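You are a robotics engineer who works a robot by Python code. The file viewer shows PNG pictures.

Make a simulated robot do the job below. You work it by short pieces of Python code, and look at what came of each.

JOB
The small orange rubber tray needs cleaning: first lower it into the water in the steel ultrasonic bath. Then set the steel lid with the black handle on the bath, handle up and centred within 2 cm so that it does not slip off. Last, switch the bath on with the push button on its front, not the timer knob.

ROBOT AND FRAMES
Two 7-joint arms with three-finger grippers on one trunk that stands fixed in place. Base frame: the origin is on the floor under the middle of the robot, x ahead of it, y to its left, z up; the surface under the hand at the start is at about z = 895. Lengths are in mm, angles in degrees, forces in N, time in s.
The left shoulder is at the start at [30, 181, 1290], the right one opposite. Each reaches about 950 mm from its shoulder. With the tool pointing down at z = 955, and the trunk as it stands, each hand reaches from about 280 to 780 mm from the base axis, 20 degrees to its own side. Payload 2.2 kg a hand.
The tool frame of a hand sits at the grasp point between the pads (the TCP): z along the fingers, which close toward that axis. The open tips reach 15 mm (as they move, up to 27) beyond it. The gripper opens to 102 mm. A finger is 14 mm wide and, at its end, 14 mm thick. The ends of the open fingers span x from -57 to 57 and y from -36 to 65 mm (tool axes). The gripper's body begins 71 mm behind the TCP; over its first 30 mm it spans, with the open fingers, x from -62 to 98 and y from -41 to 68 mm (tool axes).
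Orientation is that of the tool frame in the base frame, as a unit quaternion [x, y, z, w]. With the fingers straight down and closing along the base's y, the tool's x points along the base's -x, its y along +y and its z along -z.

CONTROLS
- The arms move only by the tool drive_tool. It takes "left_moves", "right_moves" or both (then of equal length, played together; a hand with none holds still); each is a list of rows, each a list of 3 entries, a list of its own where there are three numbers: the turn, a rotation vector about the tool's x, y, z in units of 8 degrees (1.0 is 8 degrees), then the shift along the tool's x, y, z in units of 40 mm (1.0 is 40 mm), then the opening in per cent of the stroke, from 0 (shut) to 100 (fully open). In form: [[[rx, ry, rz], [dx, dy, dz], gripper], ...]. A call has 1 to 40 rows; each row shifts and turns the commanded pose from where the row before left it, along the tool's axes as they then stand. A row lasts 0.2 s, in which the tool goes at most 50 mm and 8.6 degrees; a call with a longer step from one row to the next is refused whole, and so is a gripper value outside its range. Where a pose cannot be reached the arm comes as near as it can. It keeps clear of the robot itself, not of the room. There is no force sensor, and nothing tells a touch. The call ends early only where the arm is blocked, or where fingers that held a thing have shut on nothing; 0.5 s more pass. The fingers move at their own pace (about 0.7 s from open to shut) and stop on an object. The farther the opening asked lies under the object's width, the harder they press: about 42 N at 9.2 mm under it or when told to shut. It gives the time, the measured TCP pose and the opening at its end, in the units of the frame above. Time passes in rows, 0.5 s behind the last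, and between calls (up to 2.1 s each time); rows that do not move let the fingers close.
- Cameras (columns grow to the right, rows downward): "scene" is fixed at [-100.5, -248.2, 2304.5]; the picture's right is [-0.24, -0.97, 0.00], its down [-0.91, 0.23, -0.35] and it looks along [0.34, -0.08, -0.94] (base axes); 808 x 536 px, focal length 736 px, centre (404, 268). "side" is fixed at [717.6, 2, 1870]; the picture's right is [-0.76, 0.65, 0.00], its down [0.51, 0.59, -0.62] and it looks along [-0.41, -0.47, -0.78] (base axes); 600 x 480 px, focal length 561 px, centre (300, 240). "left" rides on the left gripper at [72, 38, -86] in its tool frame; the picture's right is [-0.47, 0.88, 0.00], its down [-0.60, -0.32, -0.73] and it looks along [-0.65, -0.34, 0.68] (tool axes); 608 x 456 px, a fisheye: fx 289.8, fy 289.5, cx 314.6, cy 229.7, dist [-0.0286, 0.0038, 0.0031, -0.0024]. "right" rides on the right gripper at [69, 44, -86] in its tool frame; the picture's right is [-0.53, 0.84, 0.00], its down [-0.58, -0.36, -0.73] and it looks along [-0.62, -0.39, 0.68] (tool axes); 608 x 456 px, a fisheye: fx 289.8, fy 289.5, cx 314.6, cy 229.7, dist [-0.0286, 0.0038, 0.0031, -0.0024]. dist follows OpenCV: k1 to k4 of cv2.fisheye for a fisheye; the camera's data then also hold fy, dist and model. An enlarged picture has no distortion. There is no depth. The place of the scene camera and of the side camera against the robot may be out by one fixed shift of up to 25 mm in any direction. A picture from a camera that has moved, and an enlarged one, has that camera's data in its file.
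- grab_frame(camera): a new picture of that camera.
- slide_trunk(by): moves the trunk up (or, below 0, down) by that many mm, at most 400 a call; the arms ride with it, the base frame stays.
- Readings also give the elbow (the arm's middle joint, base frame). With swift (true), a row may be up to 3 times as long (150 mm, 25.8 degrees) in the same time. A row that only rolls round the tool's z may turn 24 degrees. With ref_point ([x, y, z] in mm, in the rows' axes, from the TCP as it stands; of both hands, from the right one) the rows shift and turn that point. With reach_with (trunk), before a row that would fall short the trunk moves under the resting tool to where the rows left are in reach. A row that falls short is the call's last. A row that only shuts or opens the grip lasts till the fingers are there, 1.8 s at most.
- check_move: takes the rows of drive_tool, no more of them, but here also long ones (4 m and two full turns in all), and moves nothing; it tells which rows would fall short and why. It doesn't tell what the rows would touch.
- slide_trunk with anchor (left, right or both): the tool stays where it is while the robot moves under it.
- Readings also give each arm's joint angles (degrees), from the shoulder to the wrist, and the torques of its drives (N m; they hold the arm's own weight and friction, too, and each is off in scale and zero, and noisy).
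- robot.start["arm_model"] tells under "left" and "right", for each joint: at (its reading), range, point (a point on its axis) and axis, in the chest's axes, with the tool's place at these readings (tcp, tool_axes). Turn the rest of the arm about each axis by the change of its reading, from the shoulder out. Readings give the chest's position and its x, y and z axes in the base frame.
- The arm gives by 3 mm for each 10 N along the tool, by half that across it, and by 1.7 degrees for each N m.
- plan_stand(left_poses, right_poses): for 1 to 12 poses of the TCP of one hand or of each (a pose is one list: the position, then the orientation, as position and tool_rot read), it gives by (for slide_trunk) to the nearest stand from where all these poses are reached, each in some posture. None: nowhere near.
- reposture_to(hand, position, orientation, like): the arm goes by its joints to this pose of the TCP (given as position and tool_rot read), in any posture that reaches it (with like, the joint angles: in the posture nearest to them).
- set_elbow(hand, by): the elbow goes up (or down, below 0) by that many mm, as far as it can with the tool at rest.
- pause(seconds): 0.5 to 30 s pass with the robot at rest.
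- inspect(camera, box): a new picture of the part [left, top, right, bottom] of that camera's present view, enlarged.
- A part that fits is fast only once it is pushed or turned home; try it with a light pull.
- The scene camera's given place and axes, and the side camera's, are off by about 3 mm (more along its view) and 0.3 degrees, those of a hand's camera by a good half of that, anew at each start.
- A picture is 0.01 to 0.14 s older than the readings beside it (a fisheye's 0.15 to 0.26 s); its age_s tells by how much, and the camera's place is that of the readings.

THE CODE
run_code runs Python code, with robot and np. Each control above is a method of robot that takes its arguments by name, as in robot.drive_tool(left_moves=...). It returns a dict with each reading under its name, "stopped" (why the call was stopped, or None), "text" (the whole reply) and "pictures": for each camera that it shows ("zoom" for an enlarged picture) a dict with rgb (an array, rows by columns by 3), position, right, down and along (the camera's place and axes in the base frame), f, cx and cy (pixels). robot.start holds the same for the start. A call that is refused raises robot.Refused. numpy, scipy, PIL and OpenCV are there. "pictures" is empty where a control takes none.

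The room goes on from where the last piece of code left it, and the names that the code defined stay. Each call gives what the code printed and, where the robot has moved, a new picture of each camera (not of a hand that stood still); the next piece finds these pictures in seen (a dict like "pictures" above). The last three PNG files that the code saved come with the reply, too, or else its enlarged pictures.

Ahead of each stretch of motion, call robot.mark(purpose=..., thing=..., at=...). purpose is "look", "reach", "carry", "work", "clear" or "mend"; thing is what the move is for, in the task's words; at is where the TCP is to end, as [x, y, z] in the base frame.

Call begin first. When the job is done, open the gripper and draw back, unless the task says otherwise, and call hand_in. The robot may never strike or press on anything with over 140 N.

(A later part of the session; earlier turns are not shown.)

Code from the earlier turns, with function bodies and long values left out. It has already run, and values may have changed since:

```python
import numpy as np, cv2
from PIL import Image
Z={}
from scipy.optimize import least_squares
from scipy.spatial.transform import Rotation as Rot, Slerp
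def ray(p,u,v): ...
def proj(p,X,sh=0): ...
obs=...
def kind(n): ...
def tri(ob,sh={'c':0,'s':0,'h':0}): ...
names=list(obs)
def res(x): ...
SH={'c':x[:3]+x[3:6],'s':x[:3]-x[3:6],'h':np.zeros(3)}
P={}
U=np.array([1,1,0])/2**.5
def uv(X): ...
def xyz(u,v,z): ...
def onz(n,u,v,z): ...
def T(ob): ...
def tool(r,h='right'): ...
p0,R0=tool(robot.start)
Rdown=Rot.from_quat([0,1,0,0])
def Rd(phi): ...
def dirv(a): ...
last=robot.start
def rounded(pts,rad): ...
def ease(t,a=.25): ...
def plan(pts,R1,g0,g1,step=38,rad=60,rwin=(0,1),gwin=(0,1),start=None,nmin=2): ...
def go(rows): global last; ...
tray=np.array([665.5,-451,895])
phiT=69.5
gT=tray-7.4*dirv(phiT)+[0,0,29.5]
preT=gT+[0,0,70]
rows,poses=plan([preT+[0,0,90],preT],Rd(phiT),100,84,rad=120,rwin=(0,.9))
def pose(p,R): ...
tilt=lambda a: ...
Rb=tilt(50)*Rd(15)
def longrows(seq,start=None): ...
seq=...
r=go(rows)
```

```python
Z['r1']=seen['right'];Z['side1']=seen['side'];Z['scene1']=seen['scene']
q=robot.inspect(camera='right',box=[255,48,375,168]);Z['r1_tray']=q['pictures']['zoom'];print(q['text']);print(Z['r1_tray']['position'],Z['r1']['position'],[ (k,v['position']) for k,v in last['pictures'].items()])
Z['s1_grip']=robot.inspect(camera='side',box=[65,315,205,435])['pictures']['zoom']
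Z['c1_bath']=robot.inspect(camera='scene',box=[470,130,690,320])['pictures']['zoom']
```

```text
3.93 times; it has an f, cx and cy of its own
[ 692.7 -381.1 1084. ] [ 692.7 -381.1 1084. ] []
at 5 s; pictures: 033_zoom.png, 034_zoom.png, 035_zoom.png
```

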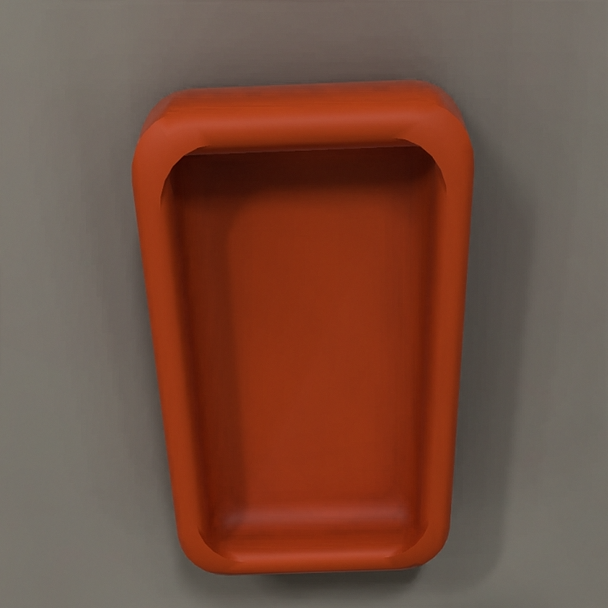

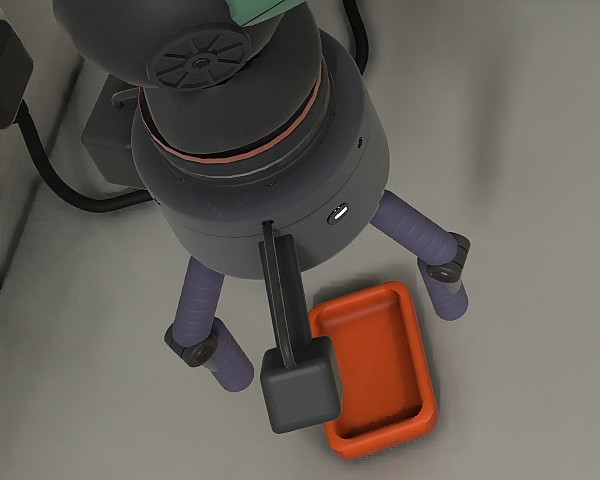

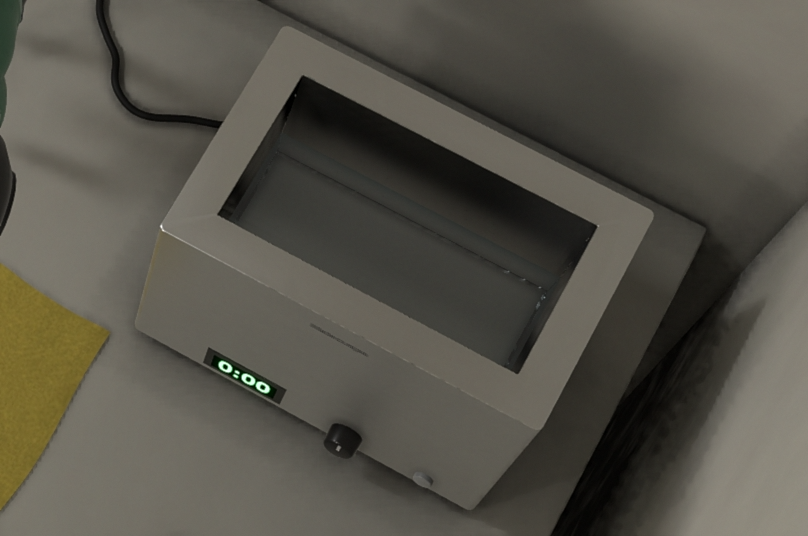

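```python
obs.update({'ta':[('r1_tray',437,160),('s_tray',255,348),('c_tray',324,206)],
'tb':[('r1_tray',418,543),('s_tray',223,166),('c_tray',486,221),('r_tray',199,391)],
'tc':[('r1_tray',206,547),('s_tray',343,130),('c_tray',475,306),('r_tray',201,318)],
'td':[('r1_tray',171,168),('s_tray',381,309),('c_tray',313,290),('r_tray',347,294)],
'cabBL':[('r1',529,143),('side',46,437),('scene',434,83),('r_cloth',188,595)]})
obs['BL'].append(('c1_bath',286,25));obs['FL'].append(('c1_bath',159,230));obs['iBL'].append(('c1_bath',303,75));obs['iFL'].append(('c1_bath',218,214));obs['bFL'].append(('c1_bath',135,328))
obs['cl1'].append(('r1',165,11))
def bundle():
    global SH,names
    names=list(obs)
    def res(x):
        sh={'c':x[:3]+x[3:6],'s':x[:3]-x[3:6],'h':np.zeros(3)}
        r=list(x[3:6]/3)+list(x[:3]/20)
        for i,nm in enumerate(names):
            X=x[6+3*i:9+3*i]
            for n,u,v in obs[nm]:
                d=ray(Z[n],u,v);w=X-Z[n]['position']-sh[kind(n)]
                r+=list((w-d*(w@d))/(.5+.002*np.linalg.norm(w))/(3 if n[0]=='l' else 1))
        return np.array(r)
    x=least_squares(res,np.concatenate([np.zeros(6)]+[tri(obs[n]) for n in names])).x
    SH={'c':x[:3]+x[3:6],'s':x[:3]-x[3:6],'h':np.zeros(3)};print(SH)
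    for i,nm in enumerate(names):
        P[nm]=x[6+3*i:9+3*i];e=[]
        for n,u,v in obs[nm]:
            d=ray(Z[n],u,v);w=P[nm]-Z[n]['position']-SH[kind(n)];e.append(np.linalg.norm(w-d*(w@d)))
        print(nm,P[nm],uv(P[nm]),np.array(e))
bundle()
for z in (908,910,912):
    q=np.array([onz('r1_tray',*p,z) for p in [(437,160),(418,543),(206,547),(171,168)]]);print(z,q.mean(0),np.linalg.norm(q[0]-q[1]),np.linalg.norm(q[1]-q[2]))
    a,b,c,d=[onz('r1_tray',*p,z) for p in [(134,195),(178,535),(474,185),(450,525)]];print(np.linalg.norm(a-c),np.linalg.norm(b-d),np.degrees(np.arctan2(*(a+c-b-d)[[1,0]])))
# gripper side box and camera block in the tool frame
p1,R1=tool(last)
def tri_tool(ob):
    A=np.zeros((3,3));b=np.zeros(3)
    for n,u,v,(p,R) in ob:
        d=R.inv().apply(ray(Z[n],u,v));o=R.inv().apply(Z[n]['position']+SH[kind(n)]-p);M=np.eye(3)-np.outer(d,d);A+=M;b+=M@o
    return np.linalg.solve(A,b)
def overlay(n,ptsets,fn,scale=1):
    im=np.ascontiguousarray(Z[n]['rgb']).astype(np.uint8).copy();im=cv2.resize(im,None,fx=scale,fy=scale)
    for pts in ptsets:
        q=proj(Z[n],np.array(pts),SH[kind(n)])*scale;cv2.polylines(im,[np.round(q*16).astype(np.int32)],True,(0,255,255),1,cv2.LINE_AA,4)
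    Image.fromarray(im).save(fn)
def circ(r,z,c=(0,0)): return np.array([[c[0]+r*np.cos(t),c[1]+r*np.sin(t),z] for t in np.linspace(0,6.283,40)])
def boxs(az,r0,r1,w,z): 
    e=dirv(az);f=dirv(az+90);return np.array([e*r0+f*w,e*r1+f*w,e*r1-f*w,e*r0-f*w])+[0,0,z]
G=[circ(41,-71),circ(41,-135),boxs(146,41,60,17,-75),boxs(146,41,60,17,-128),circ(2,-86,(69,44))]
overlay('s_grip',[p0+R0.apply(g) for g in G],'o1.png');overlay('s1_grip',[p1+R1.apply(g) for g in G],'o2.png');overlay('r1',[p1+R1.apply(g) for g in G[:3:2]],'o3.png')
```

```text
{'c': array([  7.9,   6.7, -10.9]), 's': array([  3.1,   5.1, -14.3]), 'h': array([0., 0., 0.])}
BL [ 540.6 -659.  1077. ] [ -83.7  848.3 1077. ] [0.3 0.4 1.6]
FL [ 418.8 -537.8 1076.5] [ -84.2  676.5 1076.5] [1.7 0.8 0.5 2.6]
FR [ 229.2 -726.6 1077.5] [-351.7  675.9 1077.5] [0.8 0.4 1.1]
BR [ 352.  -849.9 1076.8] [-352.1  849.9 1076.8] [0.9 0.3 0.2]
iBL [ 502.1 -659.1 1077.6] [-111.   821.1 1077.6] [0.4 0.2 0.8]
iFL [ 417.8 -575.4 1077.5] [-111.5  702.3 1077.5] [0.5 0.1 0.5]
iFR [ 267.2 -726.4 1076.6] [-324.7  702.6 1076.6] [0.2 0.1 0.3]
iBR [ 351.6 -811.  1076.2] [-324.8  822.1 1076.2] [0.6 0.3 0.6]
bFL [ 416.9 -537.   906.9] [-84.9 674.5 906.9] [1.2 0.3 6.7 1. ]
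bFR [ 229.  -726.3  902.6] [-351.6  675.5  902.6] [2.  0.5 4.9]
floorBR [ 352.1 -808.4  972. ] [-322.6  820.6  972. ] [1.3 0.2 1. ]
cl1 [ 607.3 -341.3  898.6] [188.1 670.7 898.6] [0.7 1.1 1.2 0.3]
cl2 [ 421.9 -521.4  896.1] [-70.4 667.  896.1] [0.3 1.3 6.8]
cl3 [ 236.9 -335.9  885.7] [-70.  405.  885.7] [0.7 2.8]
cl4 [ 426.8 -152.4  897.4] [194.  409.6 897.4] [0.3 3.6 2.5]
lidBL [ 259.7 -520.5  900. ] [-184.4  551.7  900. ] [0.6 1.  6.6]
lidFL [ 142.2 -402.7  901.2] [-184.2  385.3  901.2] [0.8 4.6 0.6]
lidFR [ -41.2 -585.6  902.9] [-443.2  385.   902.9] [0.7 0.8]
lidBR [  75.9 -704.8  901.2] [-444.8  552.   901.2] [0.9 1. ]
button [ 253.2 -695.7  923.8] [-312.9  671.   923.8] [0.4 1.  0.3 4.5]
knobdot [ 286.6 -643.4  936.9] [-252.3  657.6  936.9] [0.2 0.1 0.3]
ta [ 691.2 -432.1  914.4] [183.2 794.3 914.4] [0.1 0.9 1.9]
tb [ 670.3 -485.9  913.6] [130.4 817.6 913.6] [0.4 0.7 0.8 1.8]
tc [ 637.  -473.1  913.5] [115.9 785.  913.5] [0.1 1.2 1.3 0.4]
td [ 658.3 -419.1  914.7] [169.1 761.9 914.7] [0.2 0.7 0.9 0.5]
cabBL [ 831.7 -536.3  896.3] [208.9 967.3 896.3] [1.2 4.8 5.3 2. ]
908 [ 663.2 -455.2  908. ] 59.656215609355804 37.266808183133996
47.45284243919325 47.31530598805547 69.20350261563532
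910 [ 663.5 -454.4  910. ] 58.978304068340364 36.84332172650749
46.9136055932933 46.77763205637297 69.20350261563537
912 [ 663.9 -453.5  912. ] 58.30039252732499 36.419835269880984
46.37436874739346 46.23995812469057 69.20350261563534
at 5 s; pictures: o1.png, o2.png, o3.png
```

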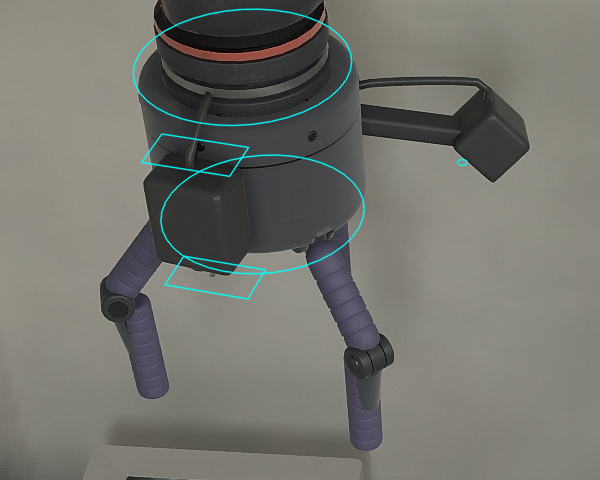

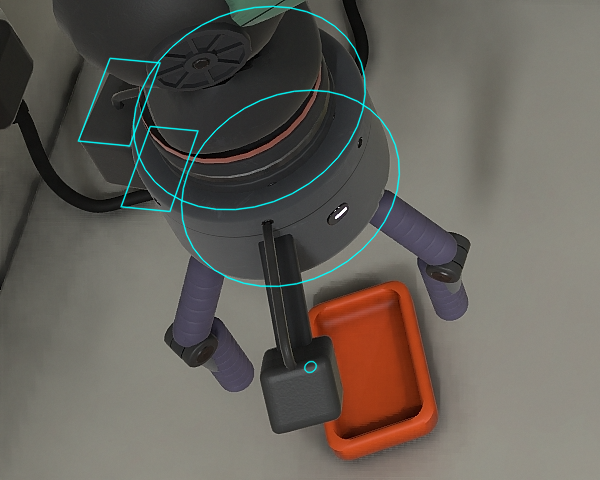

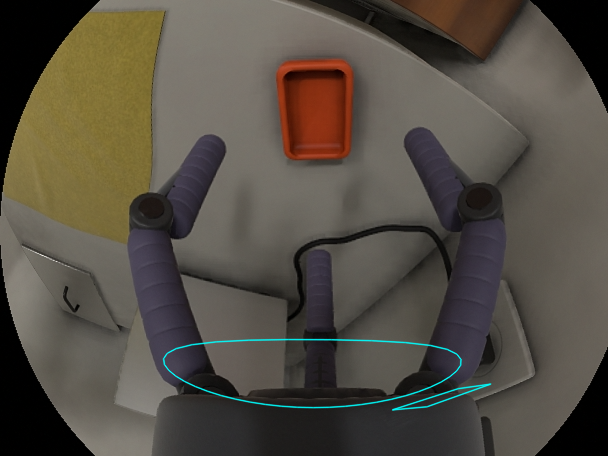

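```python
tray=np.array([664.2,-452.6,897]);phiT=69.3
gT=tray-7.2*dirv(phiT)+[0,0,30]
robot.mark(purpose='reach',thing='small orange rubber tray',at=gT.tolist())
rows,_=plan([gT],Rd(phiT),84,76,step=20)
r=go(rows);print('target',gT)
```

```text
stopped None | p [ 662.  -458.7  927.6] uv [143.8 792.5 927.6] open 75.4 
 joints [25.8, 66.8, 12.8, 32.9, -20.8, 59.8, 64.3] elbow uv [   4.5  503.2 1301.6] 
 tq [-7.68, -26.56, -16.6, -6.53, -0.26, -0.16, 0.21] chest [4.5, -1.9, 1289.4]
target [ 661.7 -459.3  927. ]
at 6 s; pictures: scene, right, side
```

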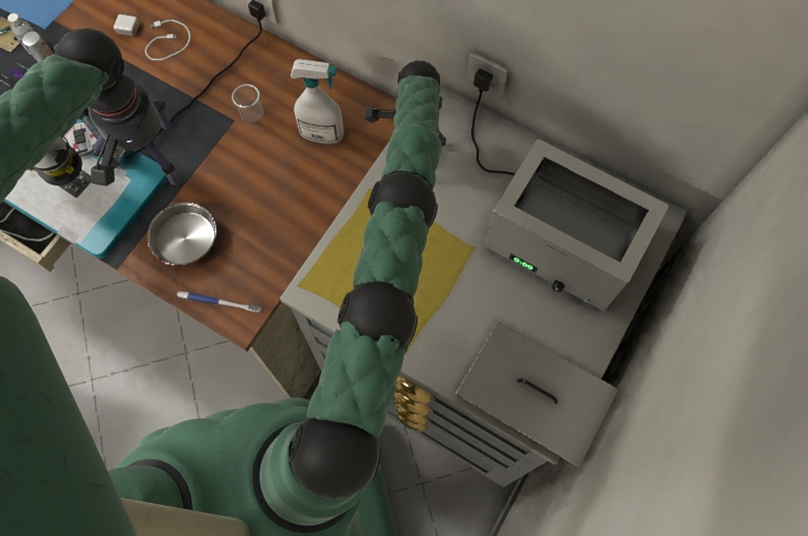

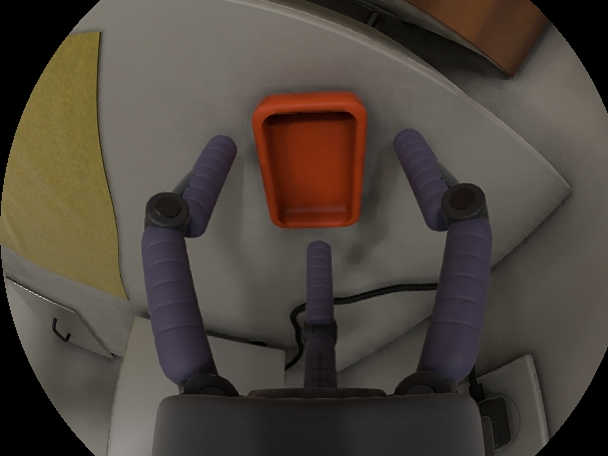

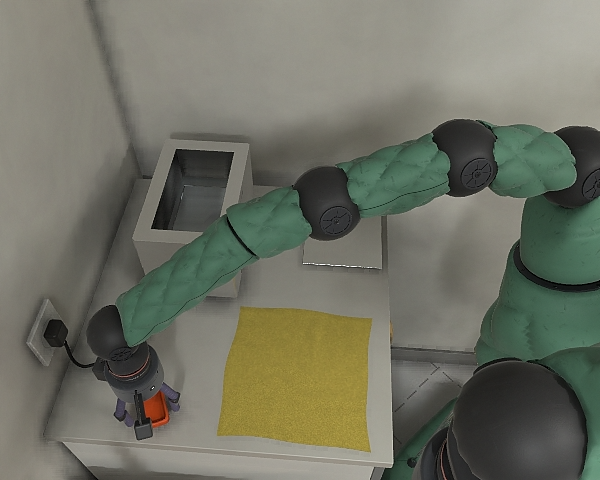

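```python
Z['r2']=seen['right'];p2,R2=tool(last)
Z['r2_tray']=robot.inspect(camera='right',box=[200,70,430,290])['pictures']['zoom']
Z['s2_grip']=robot.inspect(camera='side',box=[97,365,197,445])['pictures']['zoom']
```

```text
at 6 s; pictures: 038_zoom.png, 039_zoom.png
```

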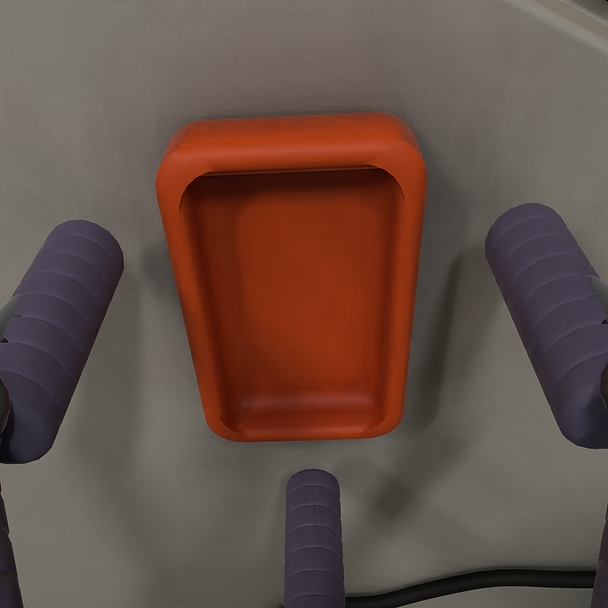

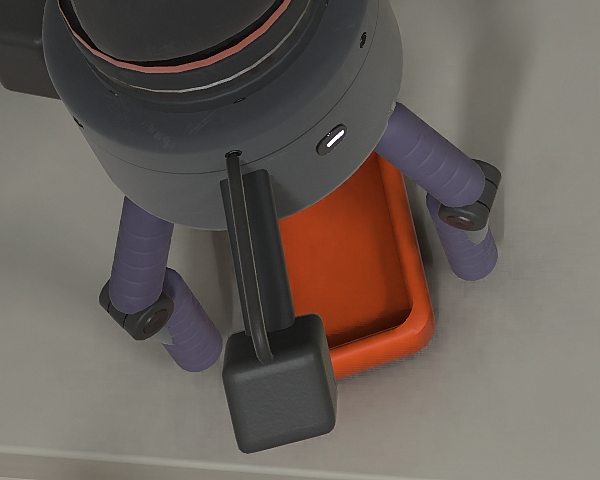

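```python
new={'ta':(397,177),'tb':(383,423),'tc':(226,427),'td':(186,188)}
Q=[]
for k,v in new.items():
    X,e=T([obs[k][0],('r2_tray',*v)]);Q.append(X);print(k,X,e)
Q=np.array(Q);c=Q.mean(0);print(c,(c-p2)@dirv(phiT),(c-p2)@dirv(phiT+90))
rr=75.4*.51+7
G=[circ(7,z,(rr*dirv(a))[:2]) for a in (90,210,330) for z in (18,23)]
overlay('r2_tray',[p2+R2.apply(g) for g in G],'o1.png')
```

```text
ta [ 691.2 -434.1  908.1] [0.2 0.2]
tb [ 670.1 -491.3  905.9] [0.7 0.7]
tc [ 634.7 -477.8  905.5] [0.5 0.5]
td [ 657.3 -421.3  908. ] [0.6 0.6]
[ 663.3 -456.1  906.9] 2.8822717746480624 -0.3359670387483915
at 6 s; pictures: o1.png
```

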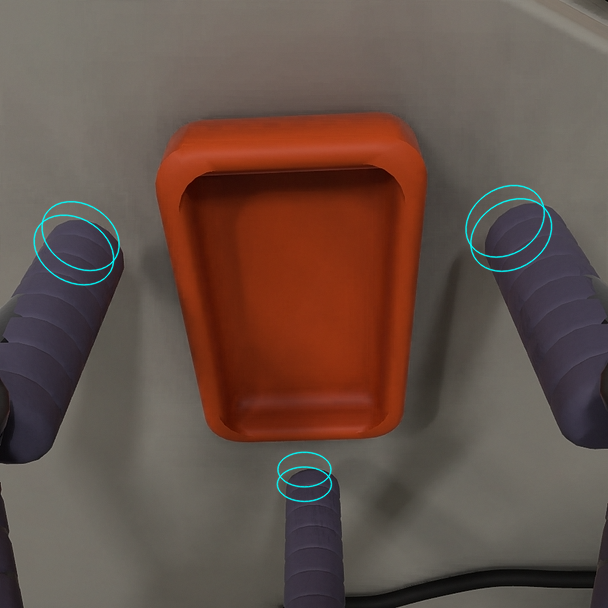

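```python
def size(q): return np.array([(np.linalg.norm(q[0]-q[1])+np.linalg.norm(q[2]-q[3]))/2,(np.linalg.norm(q[1]-q[2])+np.linalg.norm(q[0]-q[3]))/2])
for z in (906,910,914):
    out=[]
    for i in range(3): out.append(size([onz(*obs[k][i],z) for k in new]))
    q=np.array([onz('r2_tray',*new[k],z) for k in new]);out.append(size(q));print(z,out,(q.mean(0)-p2)@dirv(phiT))
    a,b,c_,d=[onz('r2_tray',*p,z) for p in [(156,185),(203,415),(428,178),(403,412)]];print('  width r2',np.linalg.norm(a-c_),np.linalg.norm(b-d))
print(T([('s2_grip',406,318),('r2_tray',186,188)]))
for o in ([('s2_grip',478,264),('r2_tray',84,250)],[('s2_grip',198,354),('r2_tray',524,236)]):
    X,e=T(o);print(X,R2.inv().apply(X-p2),e)
```

```text
906 [array([60.2, 37.3]), array([57.9, 35.9]), array([58.6, 34.8]), array([59.6, 37.3])] 2.490741216553933
  width r2 47.04625078273795 47.46006995627778
910 [array([58.9, 36.5]), array([57.7, 35.7]), array([58.4, 34.7]), array([57.4, 35.9])] 5.4100411271220645
  width r2 45.302182171700494 45.7006605047012
914 [array([57.5, 35.7]), array([57.4, 35.6]), array([58.2, 34.6]), array([55.2, 34.5])] 8.329341037690249
  width r2 43.55811356066281 43.94125105312469
(array([ 660.4, -419. ,  915. ]), array([0.3, 0.3]))
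[ 635.4 -422.9  908.9] [ 39.6 -20.7  18.5] [1.2 1.2]
[ 709.9 -451.3  910.2] [-0.2 48.4 17.6] [1.1 1.1]
at 6 s; pictures: none, as the robot has not moved
```

```python
gT=p2+[0,0,-3]-1.0*dirv(phiT)+1.0*dirv(phiT+90)
robot.mark(purpose='reach',thing='small orange rubber tray',at=gT.tolist())
rows,_=plan([gT],R2,76,60,step=20)
z3=[0,0,0]
rows+=[[z3,z3,44]]
r=go(rows)
```

```text
stopped None | p [ 661.7 -460.7  924.8] uv [142.1 793.7 924.8] open 51.9 
 joints [26.0, 67.0, 12.8, 32.8, -20.8, 59.7, 64.2] elbow uv [  -0.9  502.8 1299.1] 
 tq [-8.42, -26.08, -16.59, -6.23, -0.09, -0.27, 0.24] chest [4.3, -1.8, 1289.4]
at 7 s; pictures: scene, right, side
```

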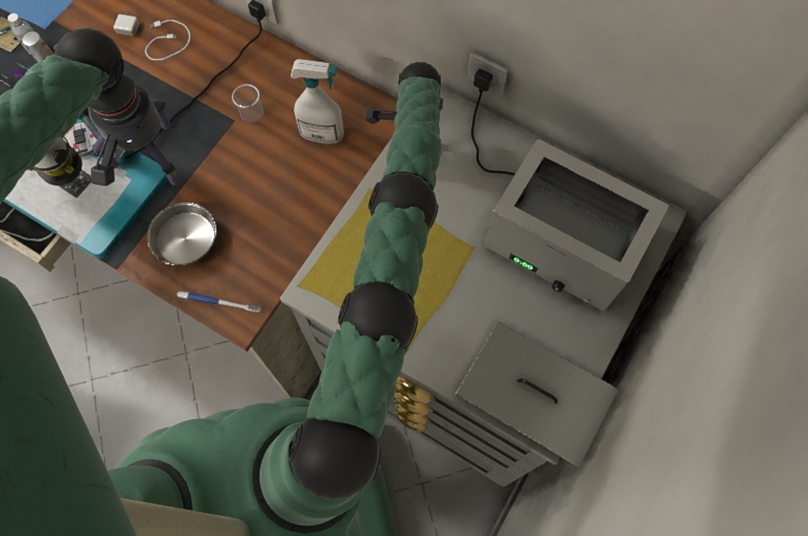

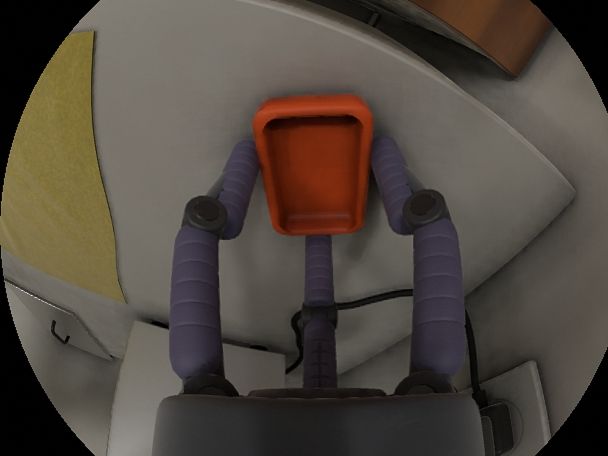

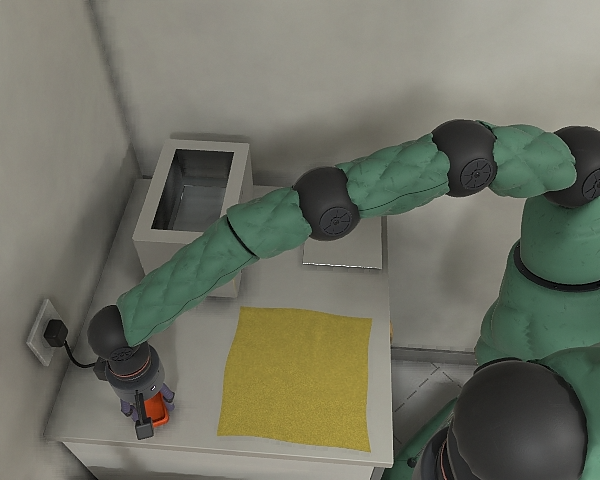

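```python
Z['r3']=seen['right'];pgrasp=tool(last)[0]
above=xyz(-238,757,1128)
robot.mark(purpose='carry',thing='small orange rubber tray',at=xyz(-238,757,1003).tolist())
rows,poses=plan([xyz(120,785,1155),xyz(-200,760,1150),above],Rd(33),44,44,rad=[150,40],rwin=(.15,.95),step=36)
print(np.array([uv(p) for p,_ in poses]))
c=robot.check_move(right_moves=rows)['text'];print(c)
if 'every row' in c: r=go(rows)
```

```text
[[ 141.8  793.5  928.1]
 [ 140.9  793.2  937.9]
 [ 139.3  792.6  954.2]
 [ 137.1  791.7  977.1]
 [ 134.3  790.6 1006.5]
 [ 128.6  789.1 1040.3]
 [ 117.8  787.3 1072.9]
 [ 100.   785.  1102.3]
 [  75.1  782.3 1125.8]
 [  44.6  779.5 1141.6]
 [  11.4  776.6 1150. ]
 [ -22.9  773.8 1152.6]
 [ -57.3  771.1 1152.2]
 [ -91.7  768.5 1151.7]
 [-126.1  765.8 1151.2]
 [-160.3  763.1 1150.6]
 [-189.5  760.8 1147.4]
 [-211.5  759.1 1140.9]
 [-226.5  757.9 1134.3]
 [-235.2  757.2 1129.6]
 [-238.   757.  1128. ]]
every row is in reach
stopped None | p [ 367.9 -703.5 1128.5] uv [-237.3  757.6 1128.5] open 51.9 
 joints [54.2, 22.7, 19.3, 61.0, -13.2, 61.1, 67.2] elbow uv [-206.6  435.4 1494.9] 
 tq [-3.02, -23.29, -17.28, -7.14, -0.16, -0.13, 0.17] chest [3.2, -2.4, 1289.0]
at 12 s; pictures: scene, right, side
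```

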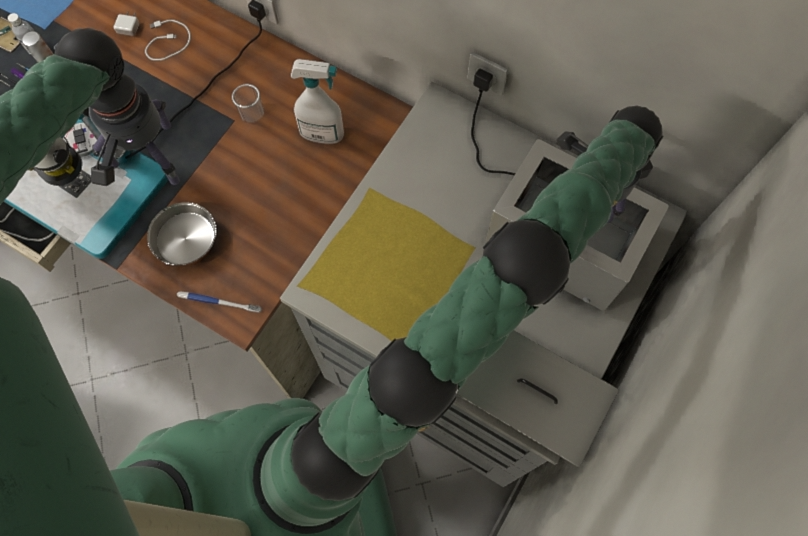

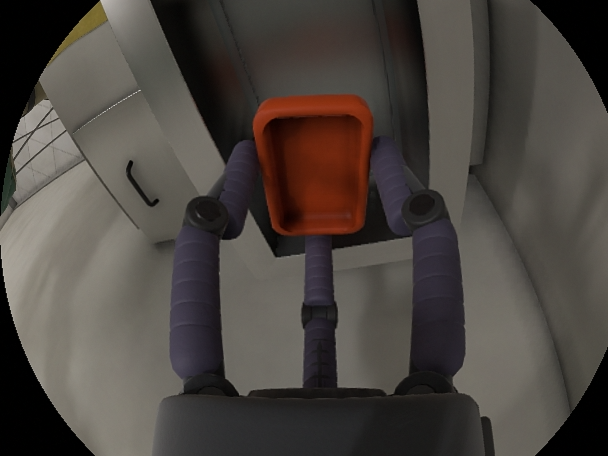

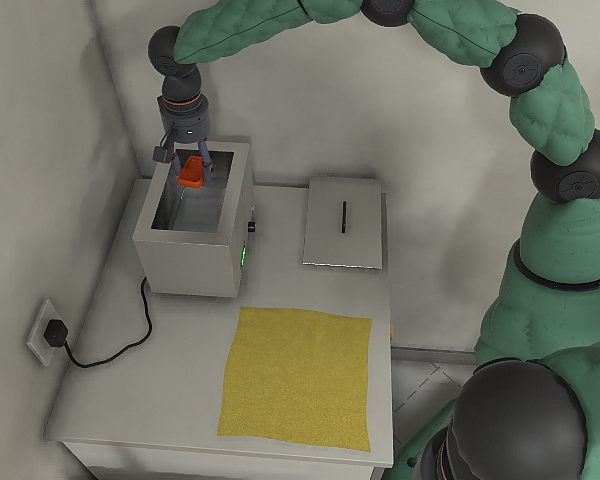

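```python
Z['r4']=seen['right'];p4,R4=tool(last)
def rect(u0,u1,v0,v1,z,n=20):
    c=[xyz(u0,v0,z),xyz(u1,v0,z),xyz(u1,v1,z),xyz(u0,v1,z)]
    return np.array([c[i]+(c[(i+1)%4]-c[i])*t for i in range(4) for t in np.linspace(0,1,n)])
overlay('r4',[rect(-325,-111,702,822,1077),rect(-352,-84,676,849,1077),rect(-324,-112,703,821,971.5),rect(-444.5,-184.5,384,551.5,900)],'o1.png',2)
Z['r4_lid']=robot.inspect(camera='right',box=[90,110,210,250])['pictures']['zoom'];Image.fromarray(Z['r4_lid']['rgb']).save('o2.png')
Z['s4']=robot.inspect(camera='side',box=[115,90,290,240])['pictures']['zoom'];Image.fromarray(Z['s4']['rgb']).save('o3.png')
```

```text
at 12 s; pictures: o1.png, o2.png, o3.png
```

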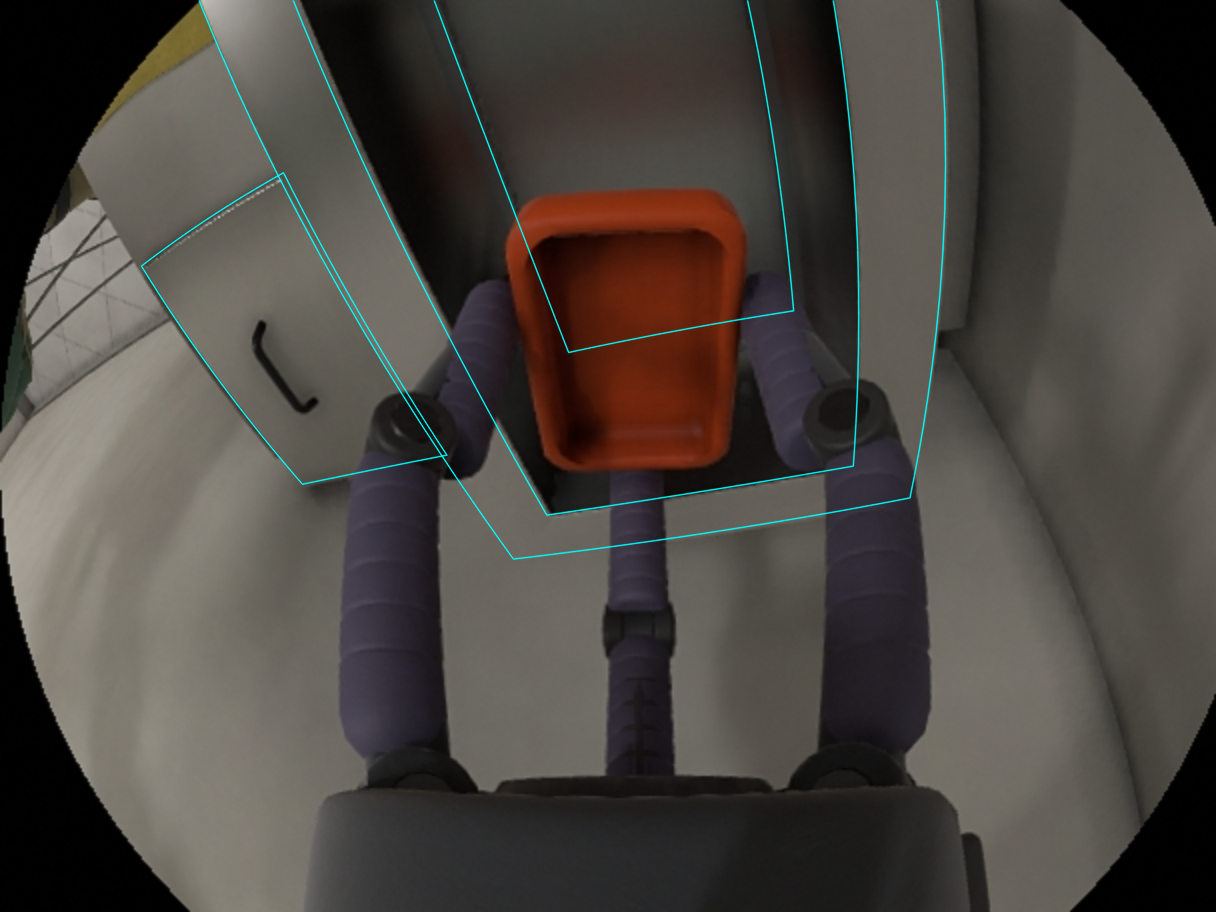

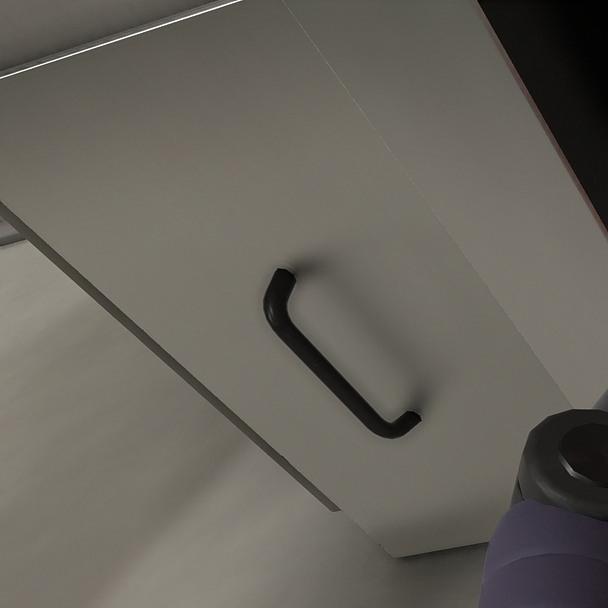

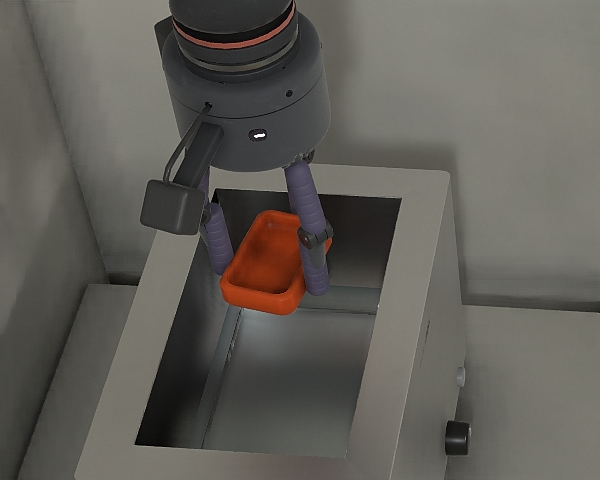

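```python
tgt=xyz(-238,757.5,1003.5)
robot.mark(purpose='carry',thing='small orange rubber tray',at=tgt.tolist())
rows,_=plan([tgt],Rd(33),44,44,step=17)
r=go(rows)
Z['s5']=robot.inspect(camera='side',box=[115,120,290,270])['pictures']['zoom']
```

```text
stopped None | p [ 367.3 -705.9 1004.9] uv [-239.4  758.9 1004.9] open 51.9 
 joints [56.7, 32.1, 23.3, 58.5, -14.3, 49.7, 68.0] elbow uv [-208.2  466.7 1433.1] 
 tq [-3.09, -23.95, -16.62, -6.86, -0.13, -0.19, 0.22] chest [3.2, -2.4, 1289.0]
at 14 s; pictures: scene, right, side, 048_zoom.png
```

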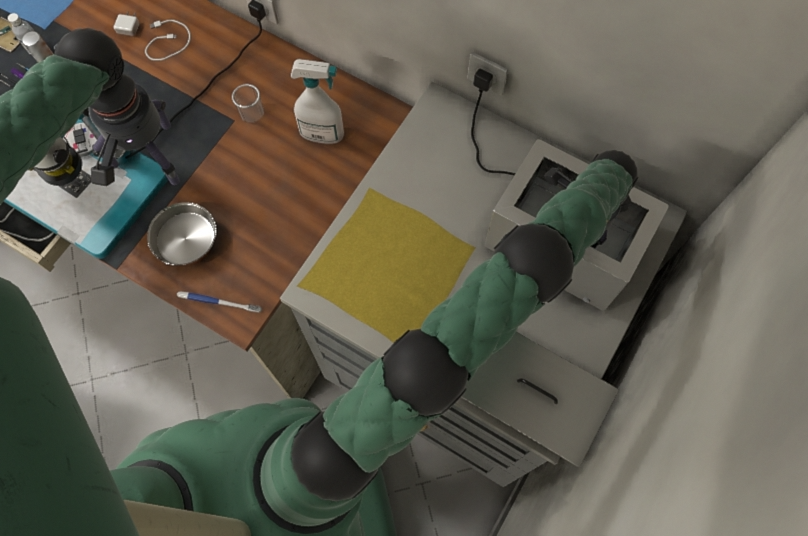

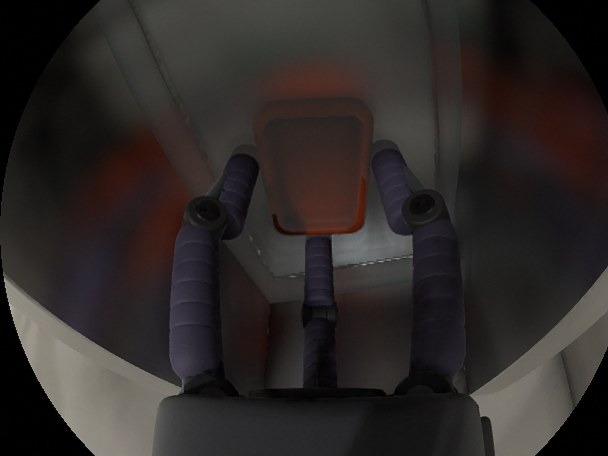

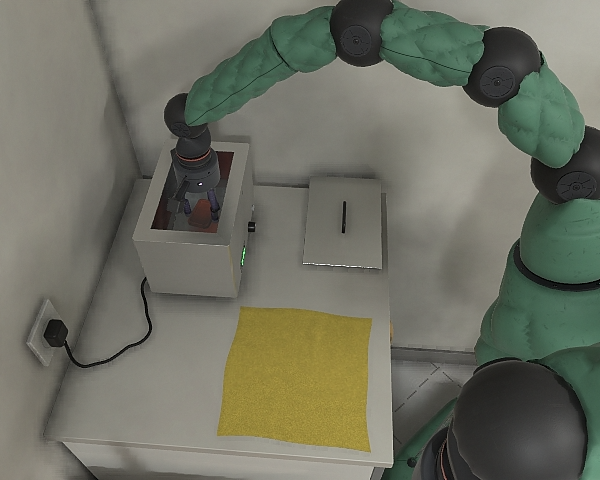

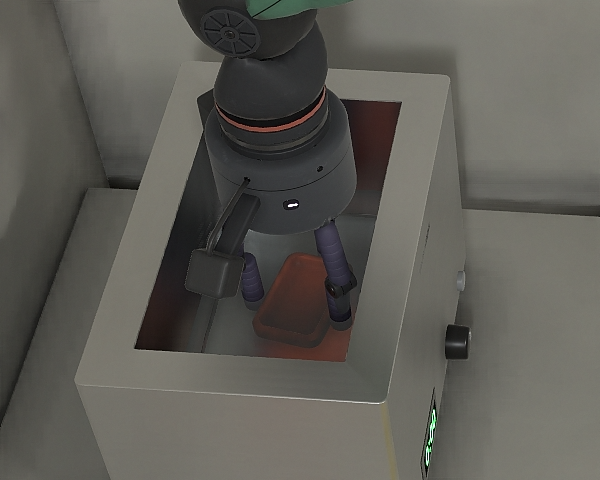

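```python
Z['r5']=seen['right']
overlay('r5',[rect(-325,-111,702,822,1077),rect(-324,-112,703,821,971.5)],'o1.png',2)
print('feet',[ (uv(X),e) for X,e in (T([('r4_lid',286,273),('c_handle',237,186)]),T([('r4_lid',414,416),('c_handle',575,383)]))])
for z in (918,922,926): print(z,uv(onz('r4_lid',330,378,z)),uv(onz('c_handle',418,260,z)),uv(onz('s_lid',297,205,z)))
```

```text
feet [(array([-275.2,  468.6,  900.3]), array([2.1, 2.1])), (array([-356. ,  468.3,  900.5]), array([1.9, 1.9]))]
918 [-319.   464.4  918. ] [-312.8  469.   918. ] [-310.   469.2  918. ]
922 [-316.8  468.6  922. ] [-312.6  468.   922. ] [-306.5  469.3  922. ]
926 [-314.6  472.8  926. ] [-312.3  466.9  926. ] [-303.   469.5  926. ]
at 14 s; pictures: o1.png
```

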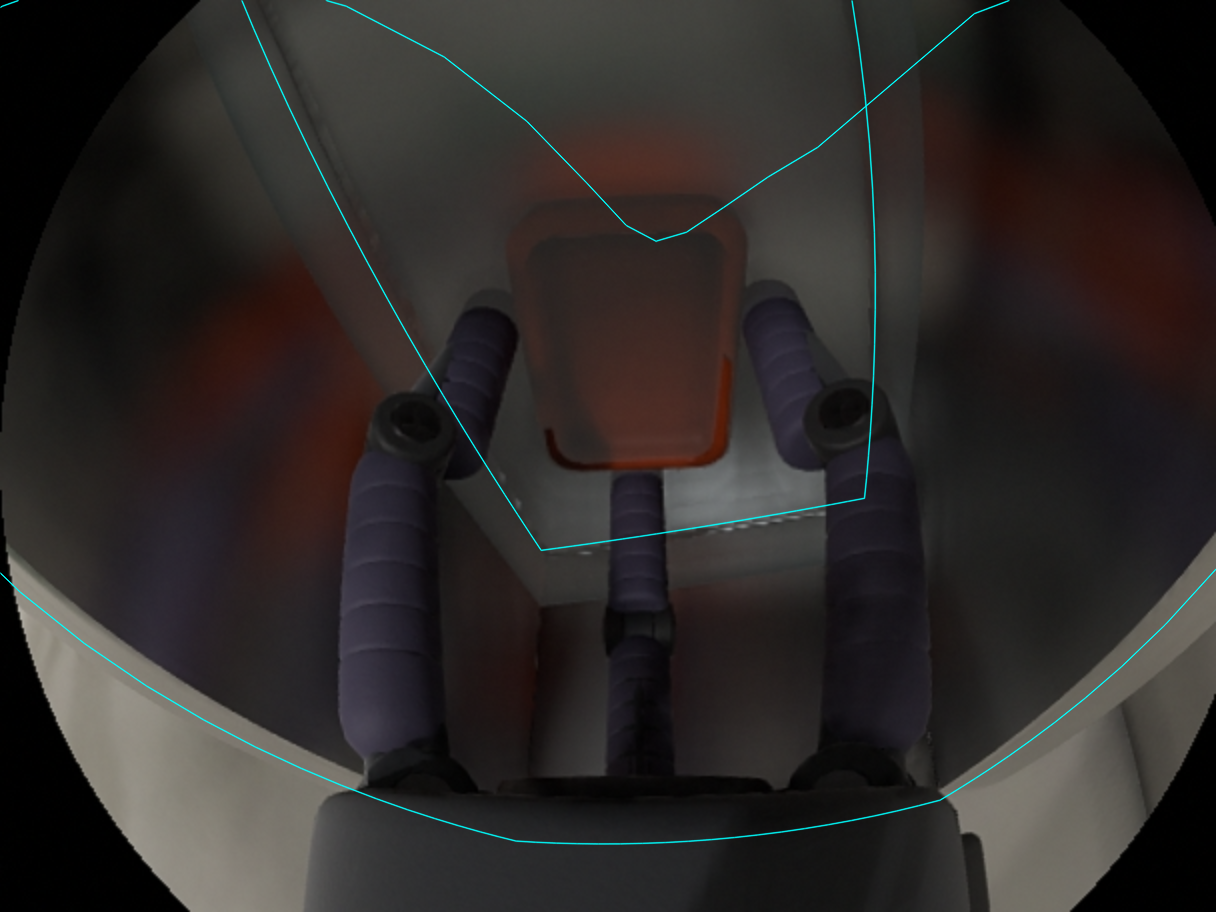

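```python
p5,R5=tool(last);tgt=p5+[0,0,-4]
robot.mark(purpose='carry',thing='small orange rubber tray',at=tgt.tolist())
rows,_=plan([tgt],R5,44,44)
rows+=[[z3,z3,44],[z3,z3,63]]
r=go(rows)
```

```text
stopped None | p [ 366.2 -704.6 1001. ] uv [-239.3  757.2 1001. ] open 62.1 
 joints [56.8, 32.5, 23.4, 58.3, -14.3, 49.5, 68.0] elbow uv [-207.7  464.9 1427. ] 
 tq [-3.01, -24.63, -16.46, -6.23, -0.14, -0.18, 0.2] chest [3.2, -2.4, 1289.0]
at 15 s; pictures: scene, right, side
```

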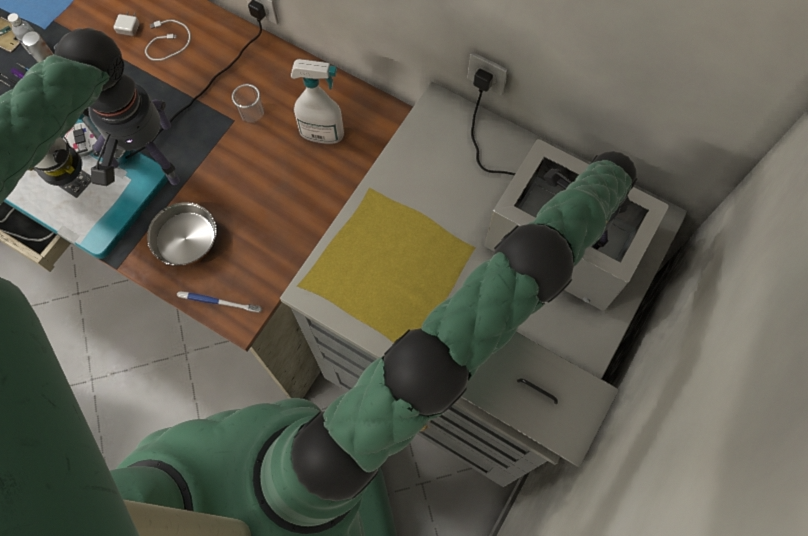

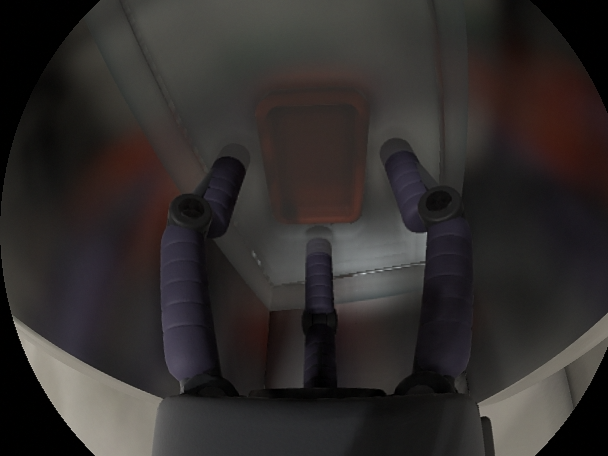

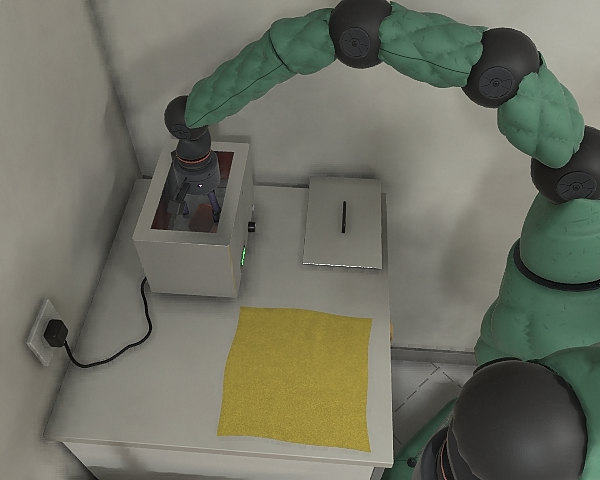

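```python
gL=xyz(-315.3,464.7,930);preL=gL+[0,0,50]
rows,poses=plan([xyz(-239.3,757,1150),xyz(-312,480,1150),preL],Rd(15),63,50,rad=[55,140],rwin=(.3,.9),gwin=(.45,.7),step=36)
print(np.array([uv(p) for p,_ in poses]))
c=robot.check_move(right_moves=rows)['text'];print(c)
if 'every row' in c:
    robot.mark(purpose='reach',thing='steel lid with the black handle',at=gL.tolist())
    r=go(rows)
```

```text
[[-239.3  757.2 1004.6]
 [-239.3  757.2 1015.3]
 [-239.3  757.1 1033.3]
 [-239.3  757.1 1058.4]
 [-239.3  757.1 1090.7]
 [-240.9  751.  1125.6]
 [-247.8  724.7 1147.3]
 [-256.8  690.3 1150. ]
 [-265.9  655.6 1150. ]
 [-275.   620.9 1150. ]
 [-284.1  586.2 1148.1]
 [-292.9  552.4 1140.3]
 [-301.   521.6 1124.1]
 [-307.4  496.8 1099.2]
 [-311.6  480.1 1067.9]
 [-313.8  471.2 1037. ]
 [-314.7  467.6 1012.1]
 [-315.   466.   994.3]
 [-315.2  465.   983.6]
 [-315.3  464.7  980. ]]
every row is in reach
stopped None | p [ 106.3 -551.8  976.9] uv [-315.   465.3  976.9] open 49.1 
 joints [78.8, -3.8, 45.4, 101.1, -12.4, 17.7, 67.6] elbow uv [-251.9  333.6 1525.2] 
 tq [-0.58, -15.3, -12.8, -2.56, -0.22, -0.05, 0.17] chest [2.5, -3.6, 1288.8]
at 21 s; pictures: scene, right, side
```

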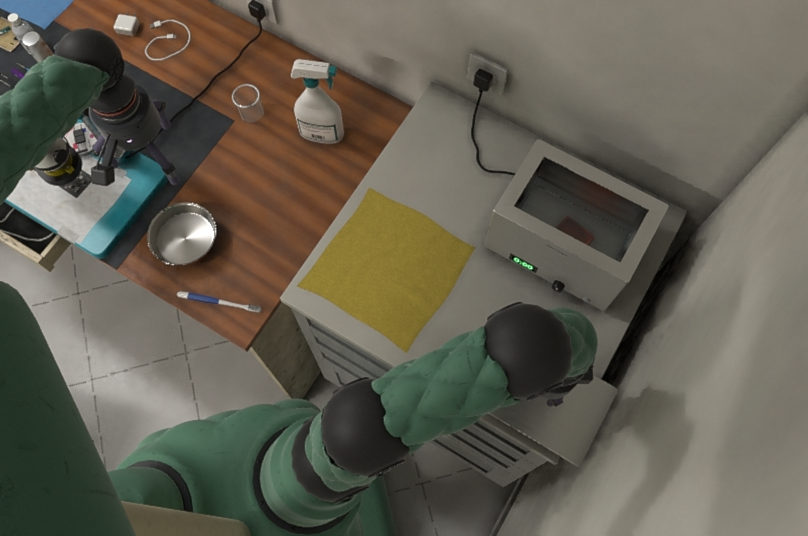

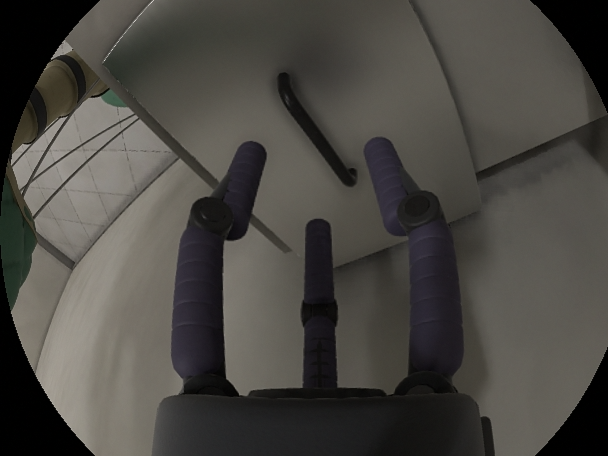

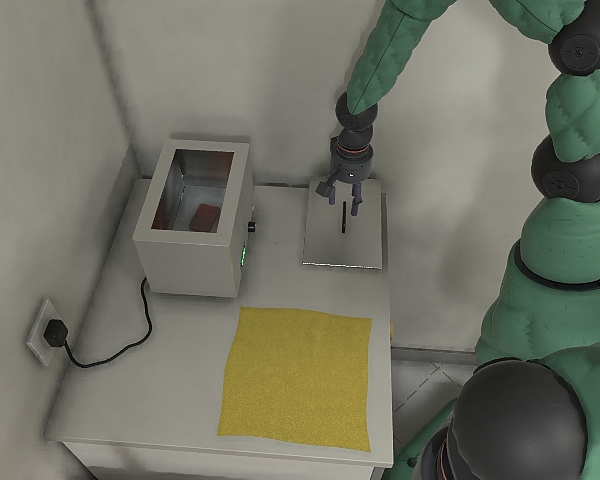

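```python
Z['r6']=seen['right'];p6,R6=tool(last)
Z['r6_h']=robot.inspect(camera='right',box=[245,60,385,200])['pictures']['zoom']
hd=np.array([xyz(-275.2,468.5,900.4),xyz(-275.2,468.5,921.5),xyz(-356,468.4,921.5),xyz(-356,468.4,900.4)])
overlay('r6_h',[hd],'o1.png')
overlay('r6',[hd,rect(-444.5,-184.5,384,551.5,900)],'o2.png',2)
```

```text
at 21 s; pictures: o1.png, o2.png
```

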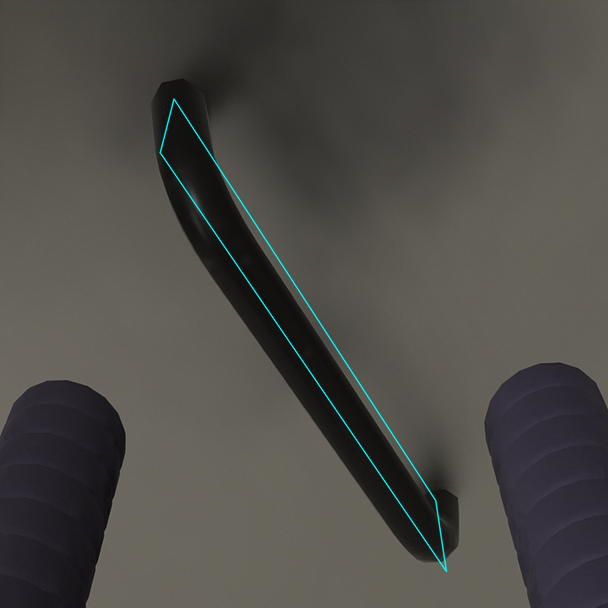

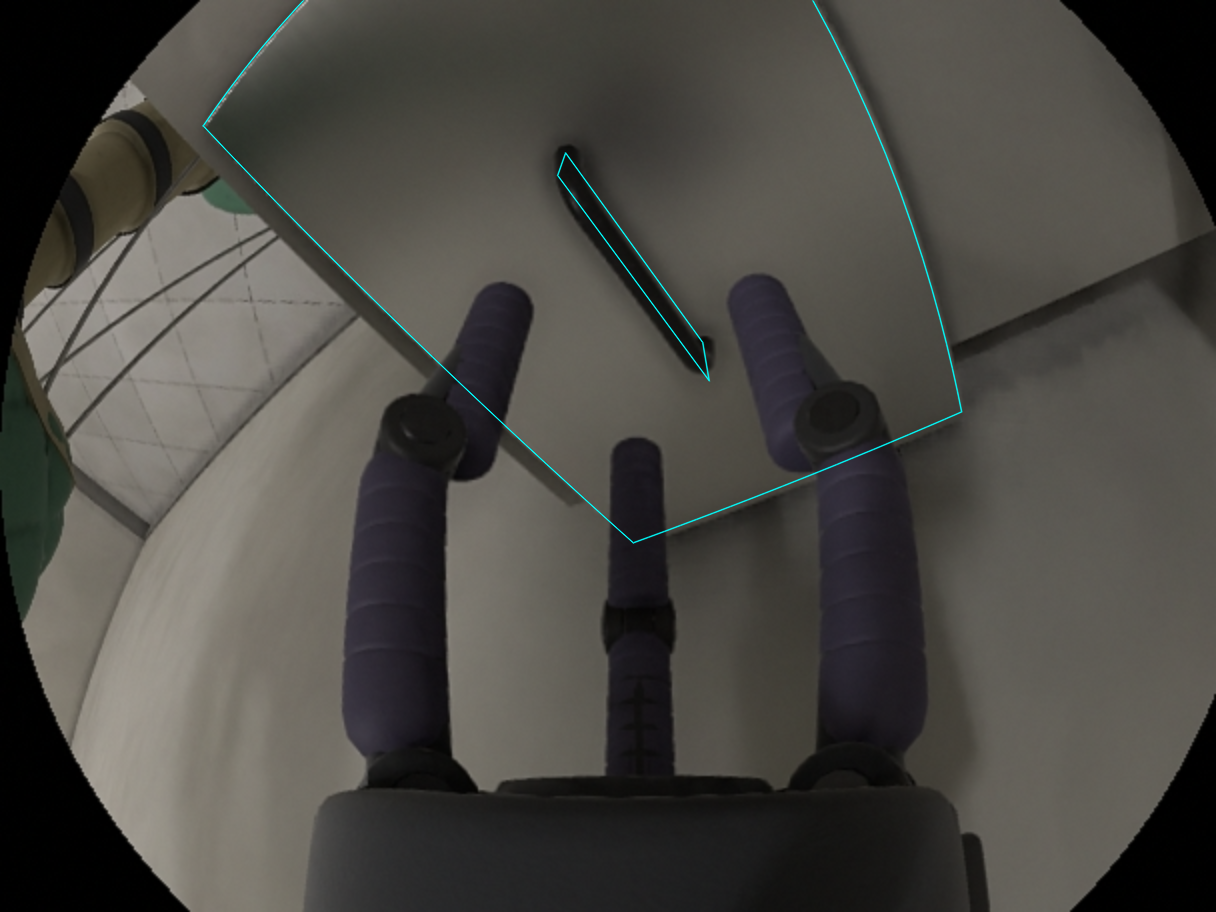

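```python
gL=xyz(-314.5,463.5,930)
robot.mark(purpose='reach',thing='steel lid with the black handle',at=gL.tolist())
rows,_=plan([gL],Rd(15),50,40,step=17)
rows+=[[z3,z3,25],[z3,z3,0]]
r=go(rows)
print(np.degrees((tool(r)[1]*Rd(15).inv()).as_rotvec()))
Z['s7']=robot.inspect(camera='side',box=[280,160,410,290])['pictures']['zoom']
```

```text
stopped None | p [ 106.6 -548.7  931.8] uv [-312.6  463.4  931.8] open 11.1 
 joints [79.3, 2.3, 48.3, 96.8, -14.7, 13.2, 69.2] elbow uv [-266.2  353.7 1489.5] 
 tq [-0.6, -15.98, -12.67, -1.64, -0.2, 0.0, 0.23] chest [2.5, -3.8, 1288.8]
[ 0.2 -0.2  0.3]
at 23 s; pictures: scene, right, side, 057_zoom.png
```

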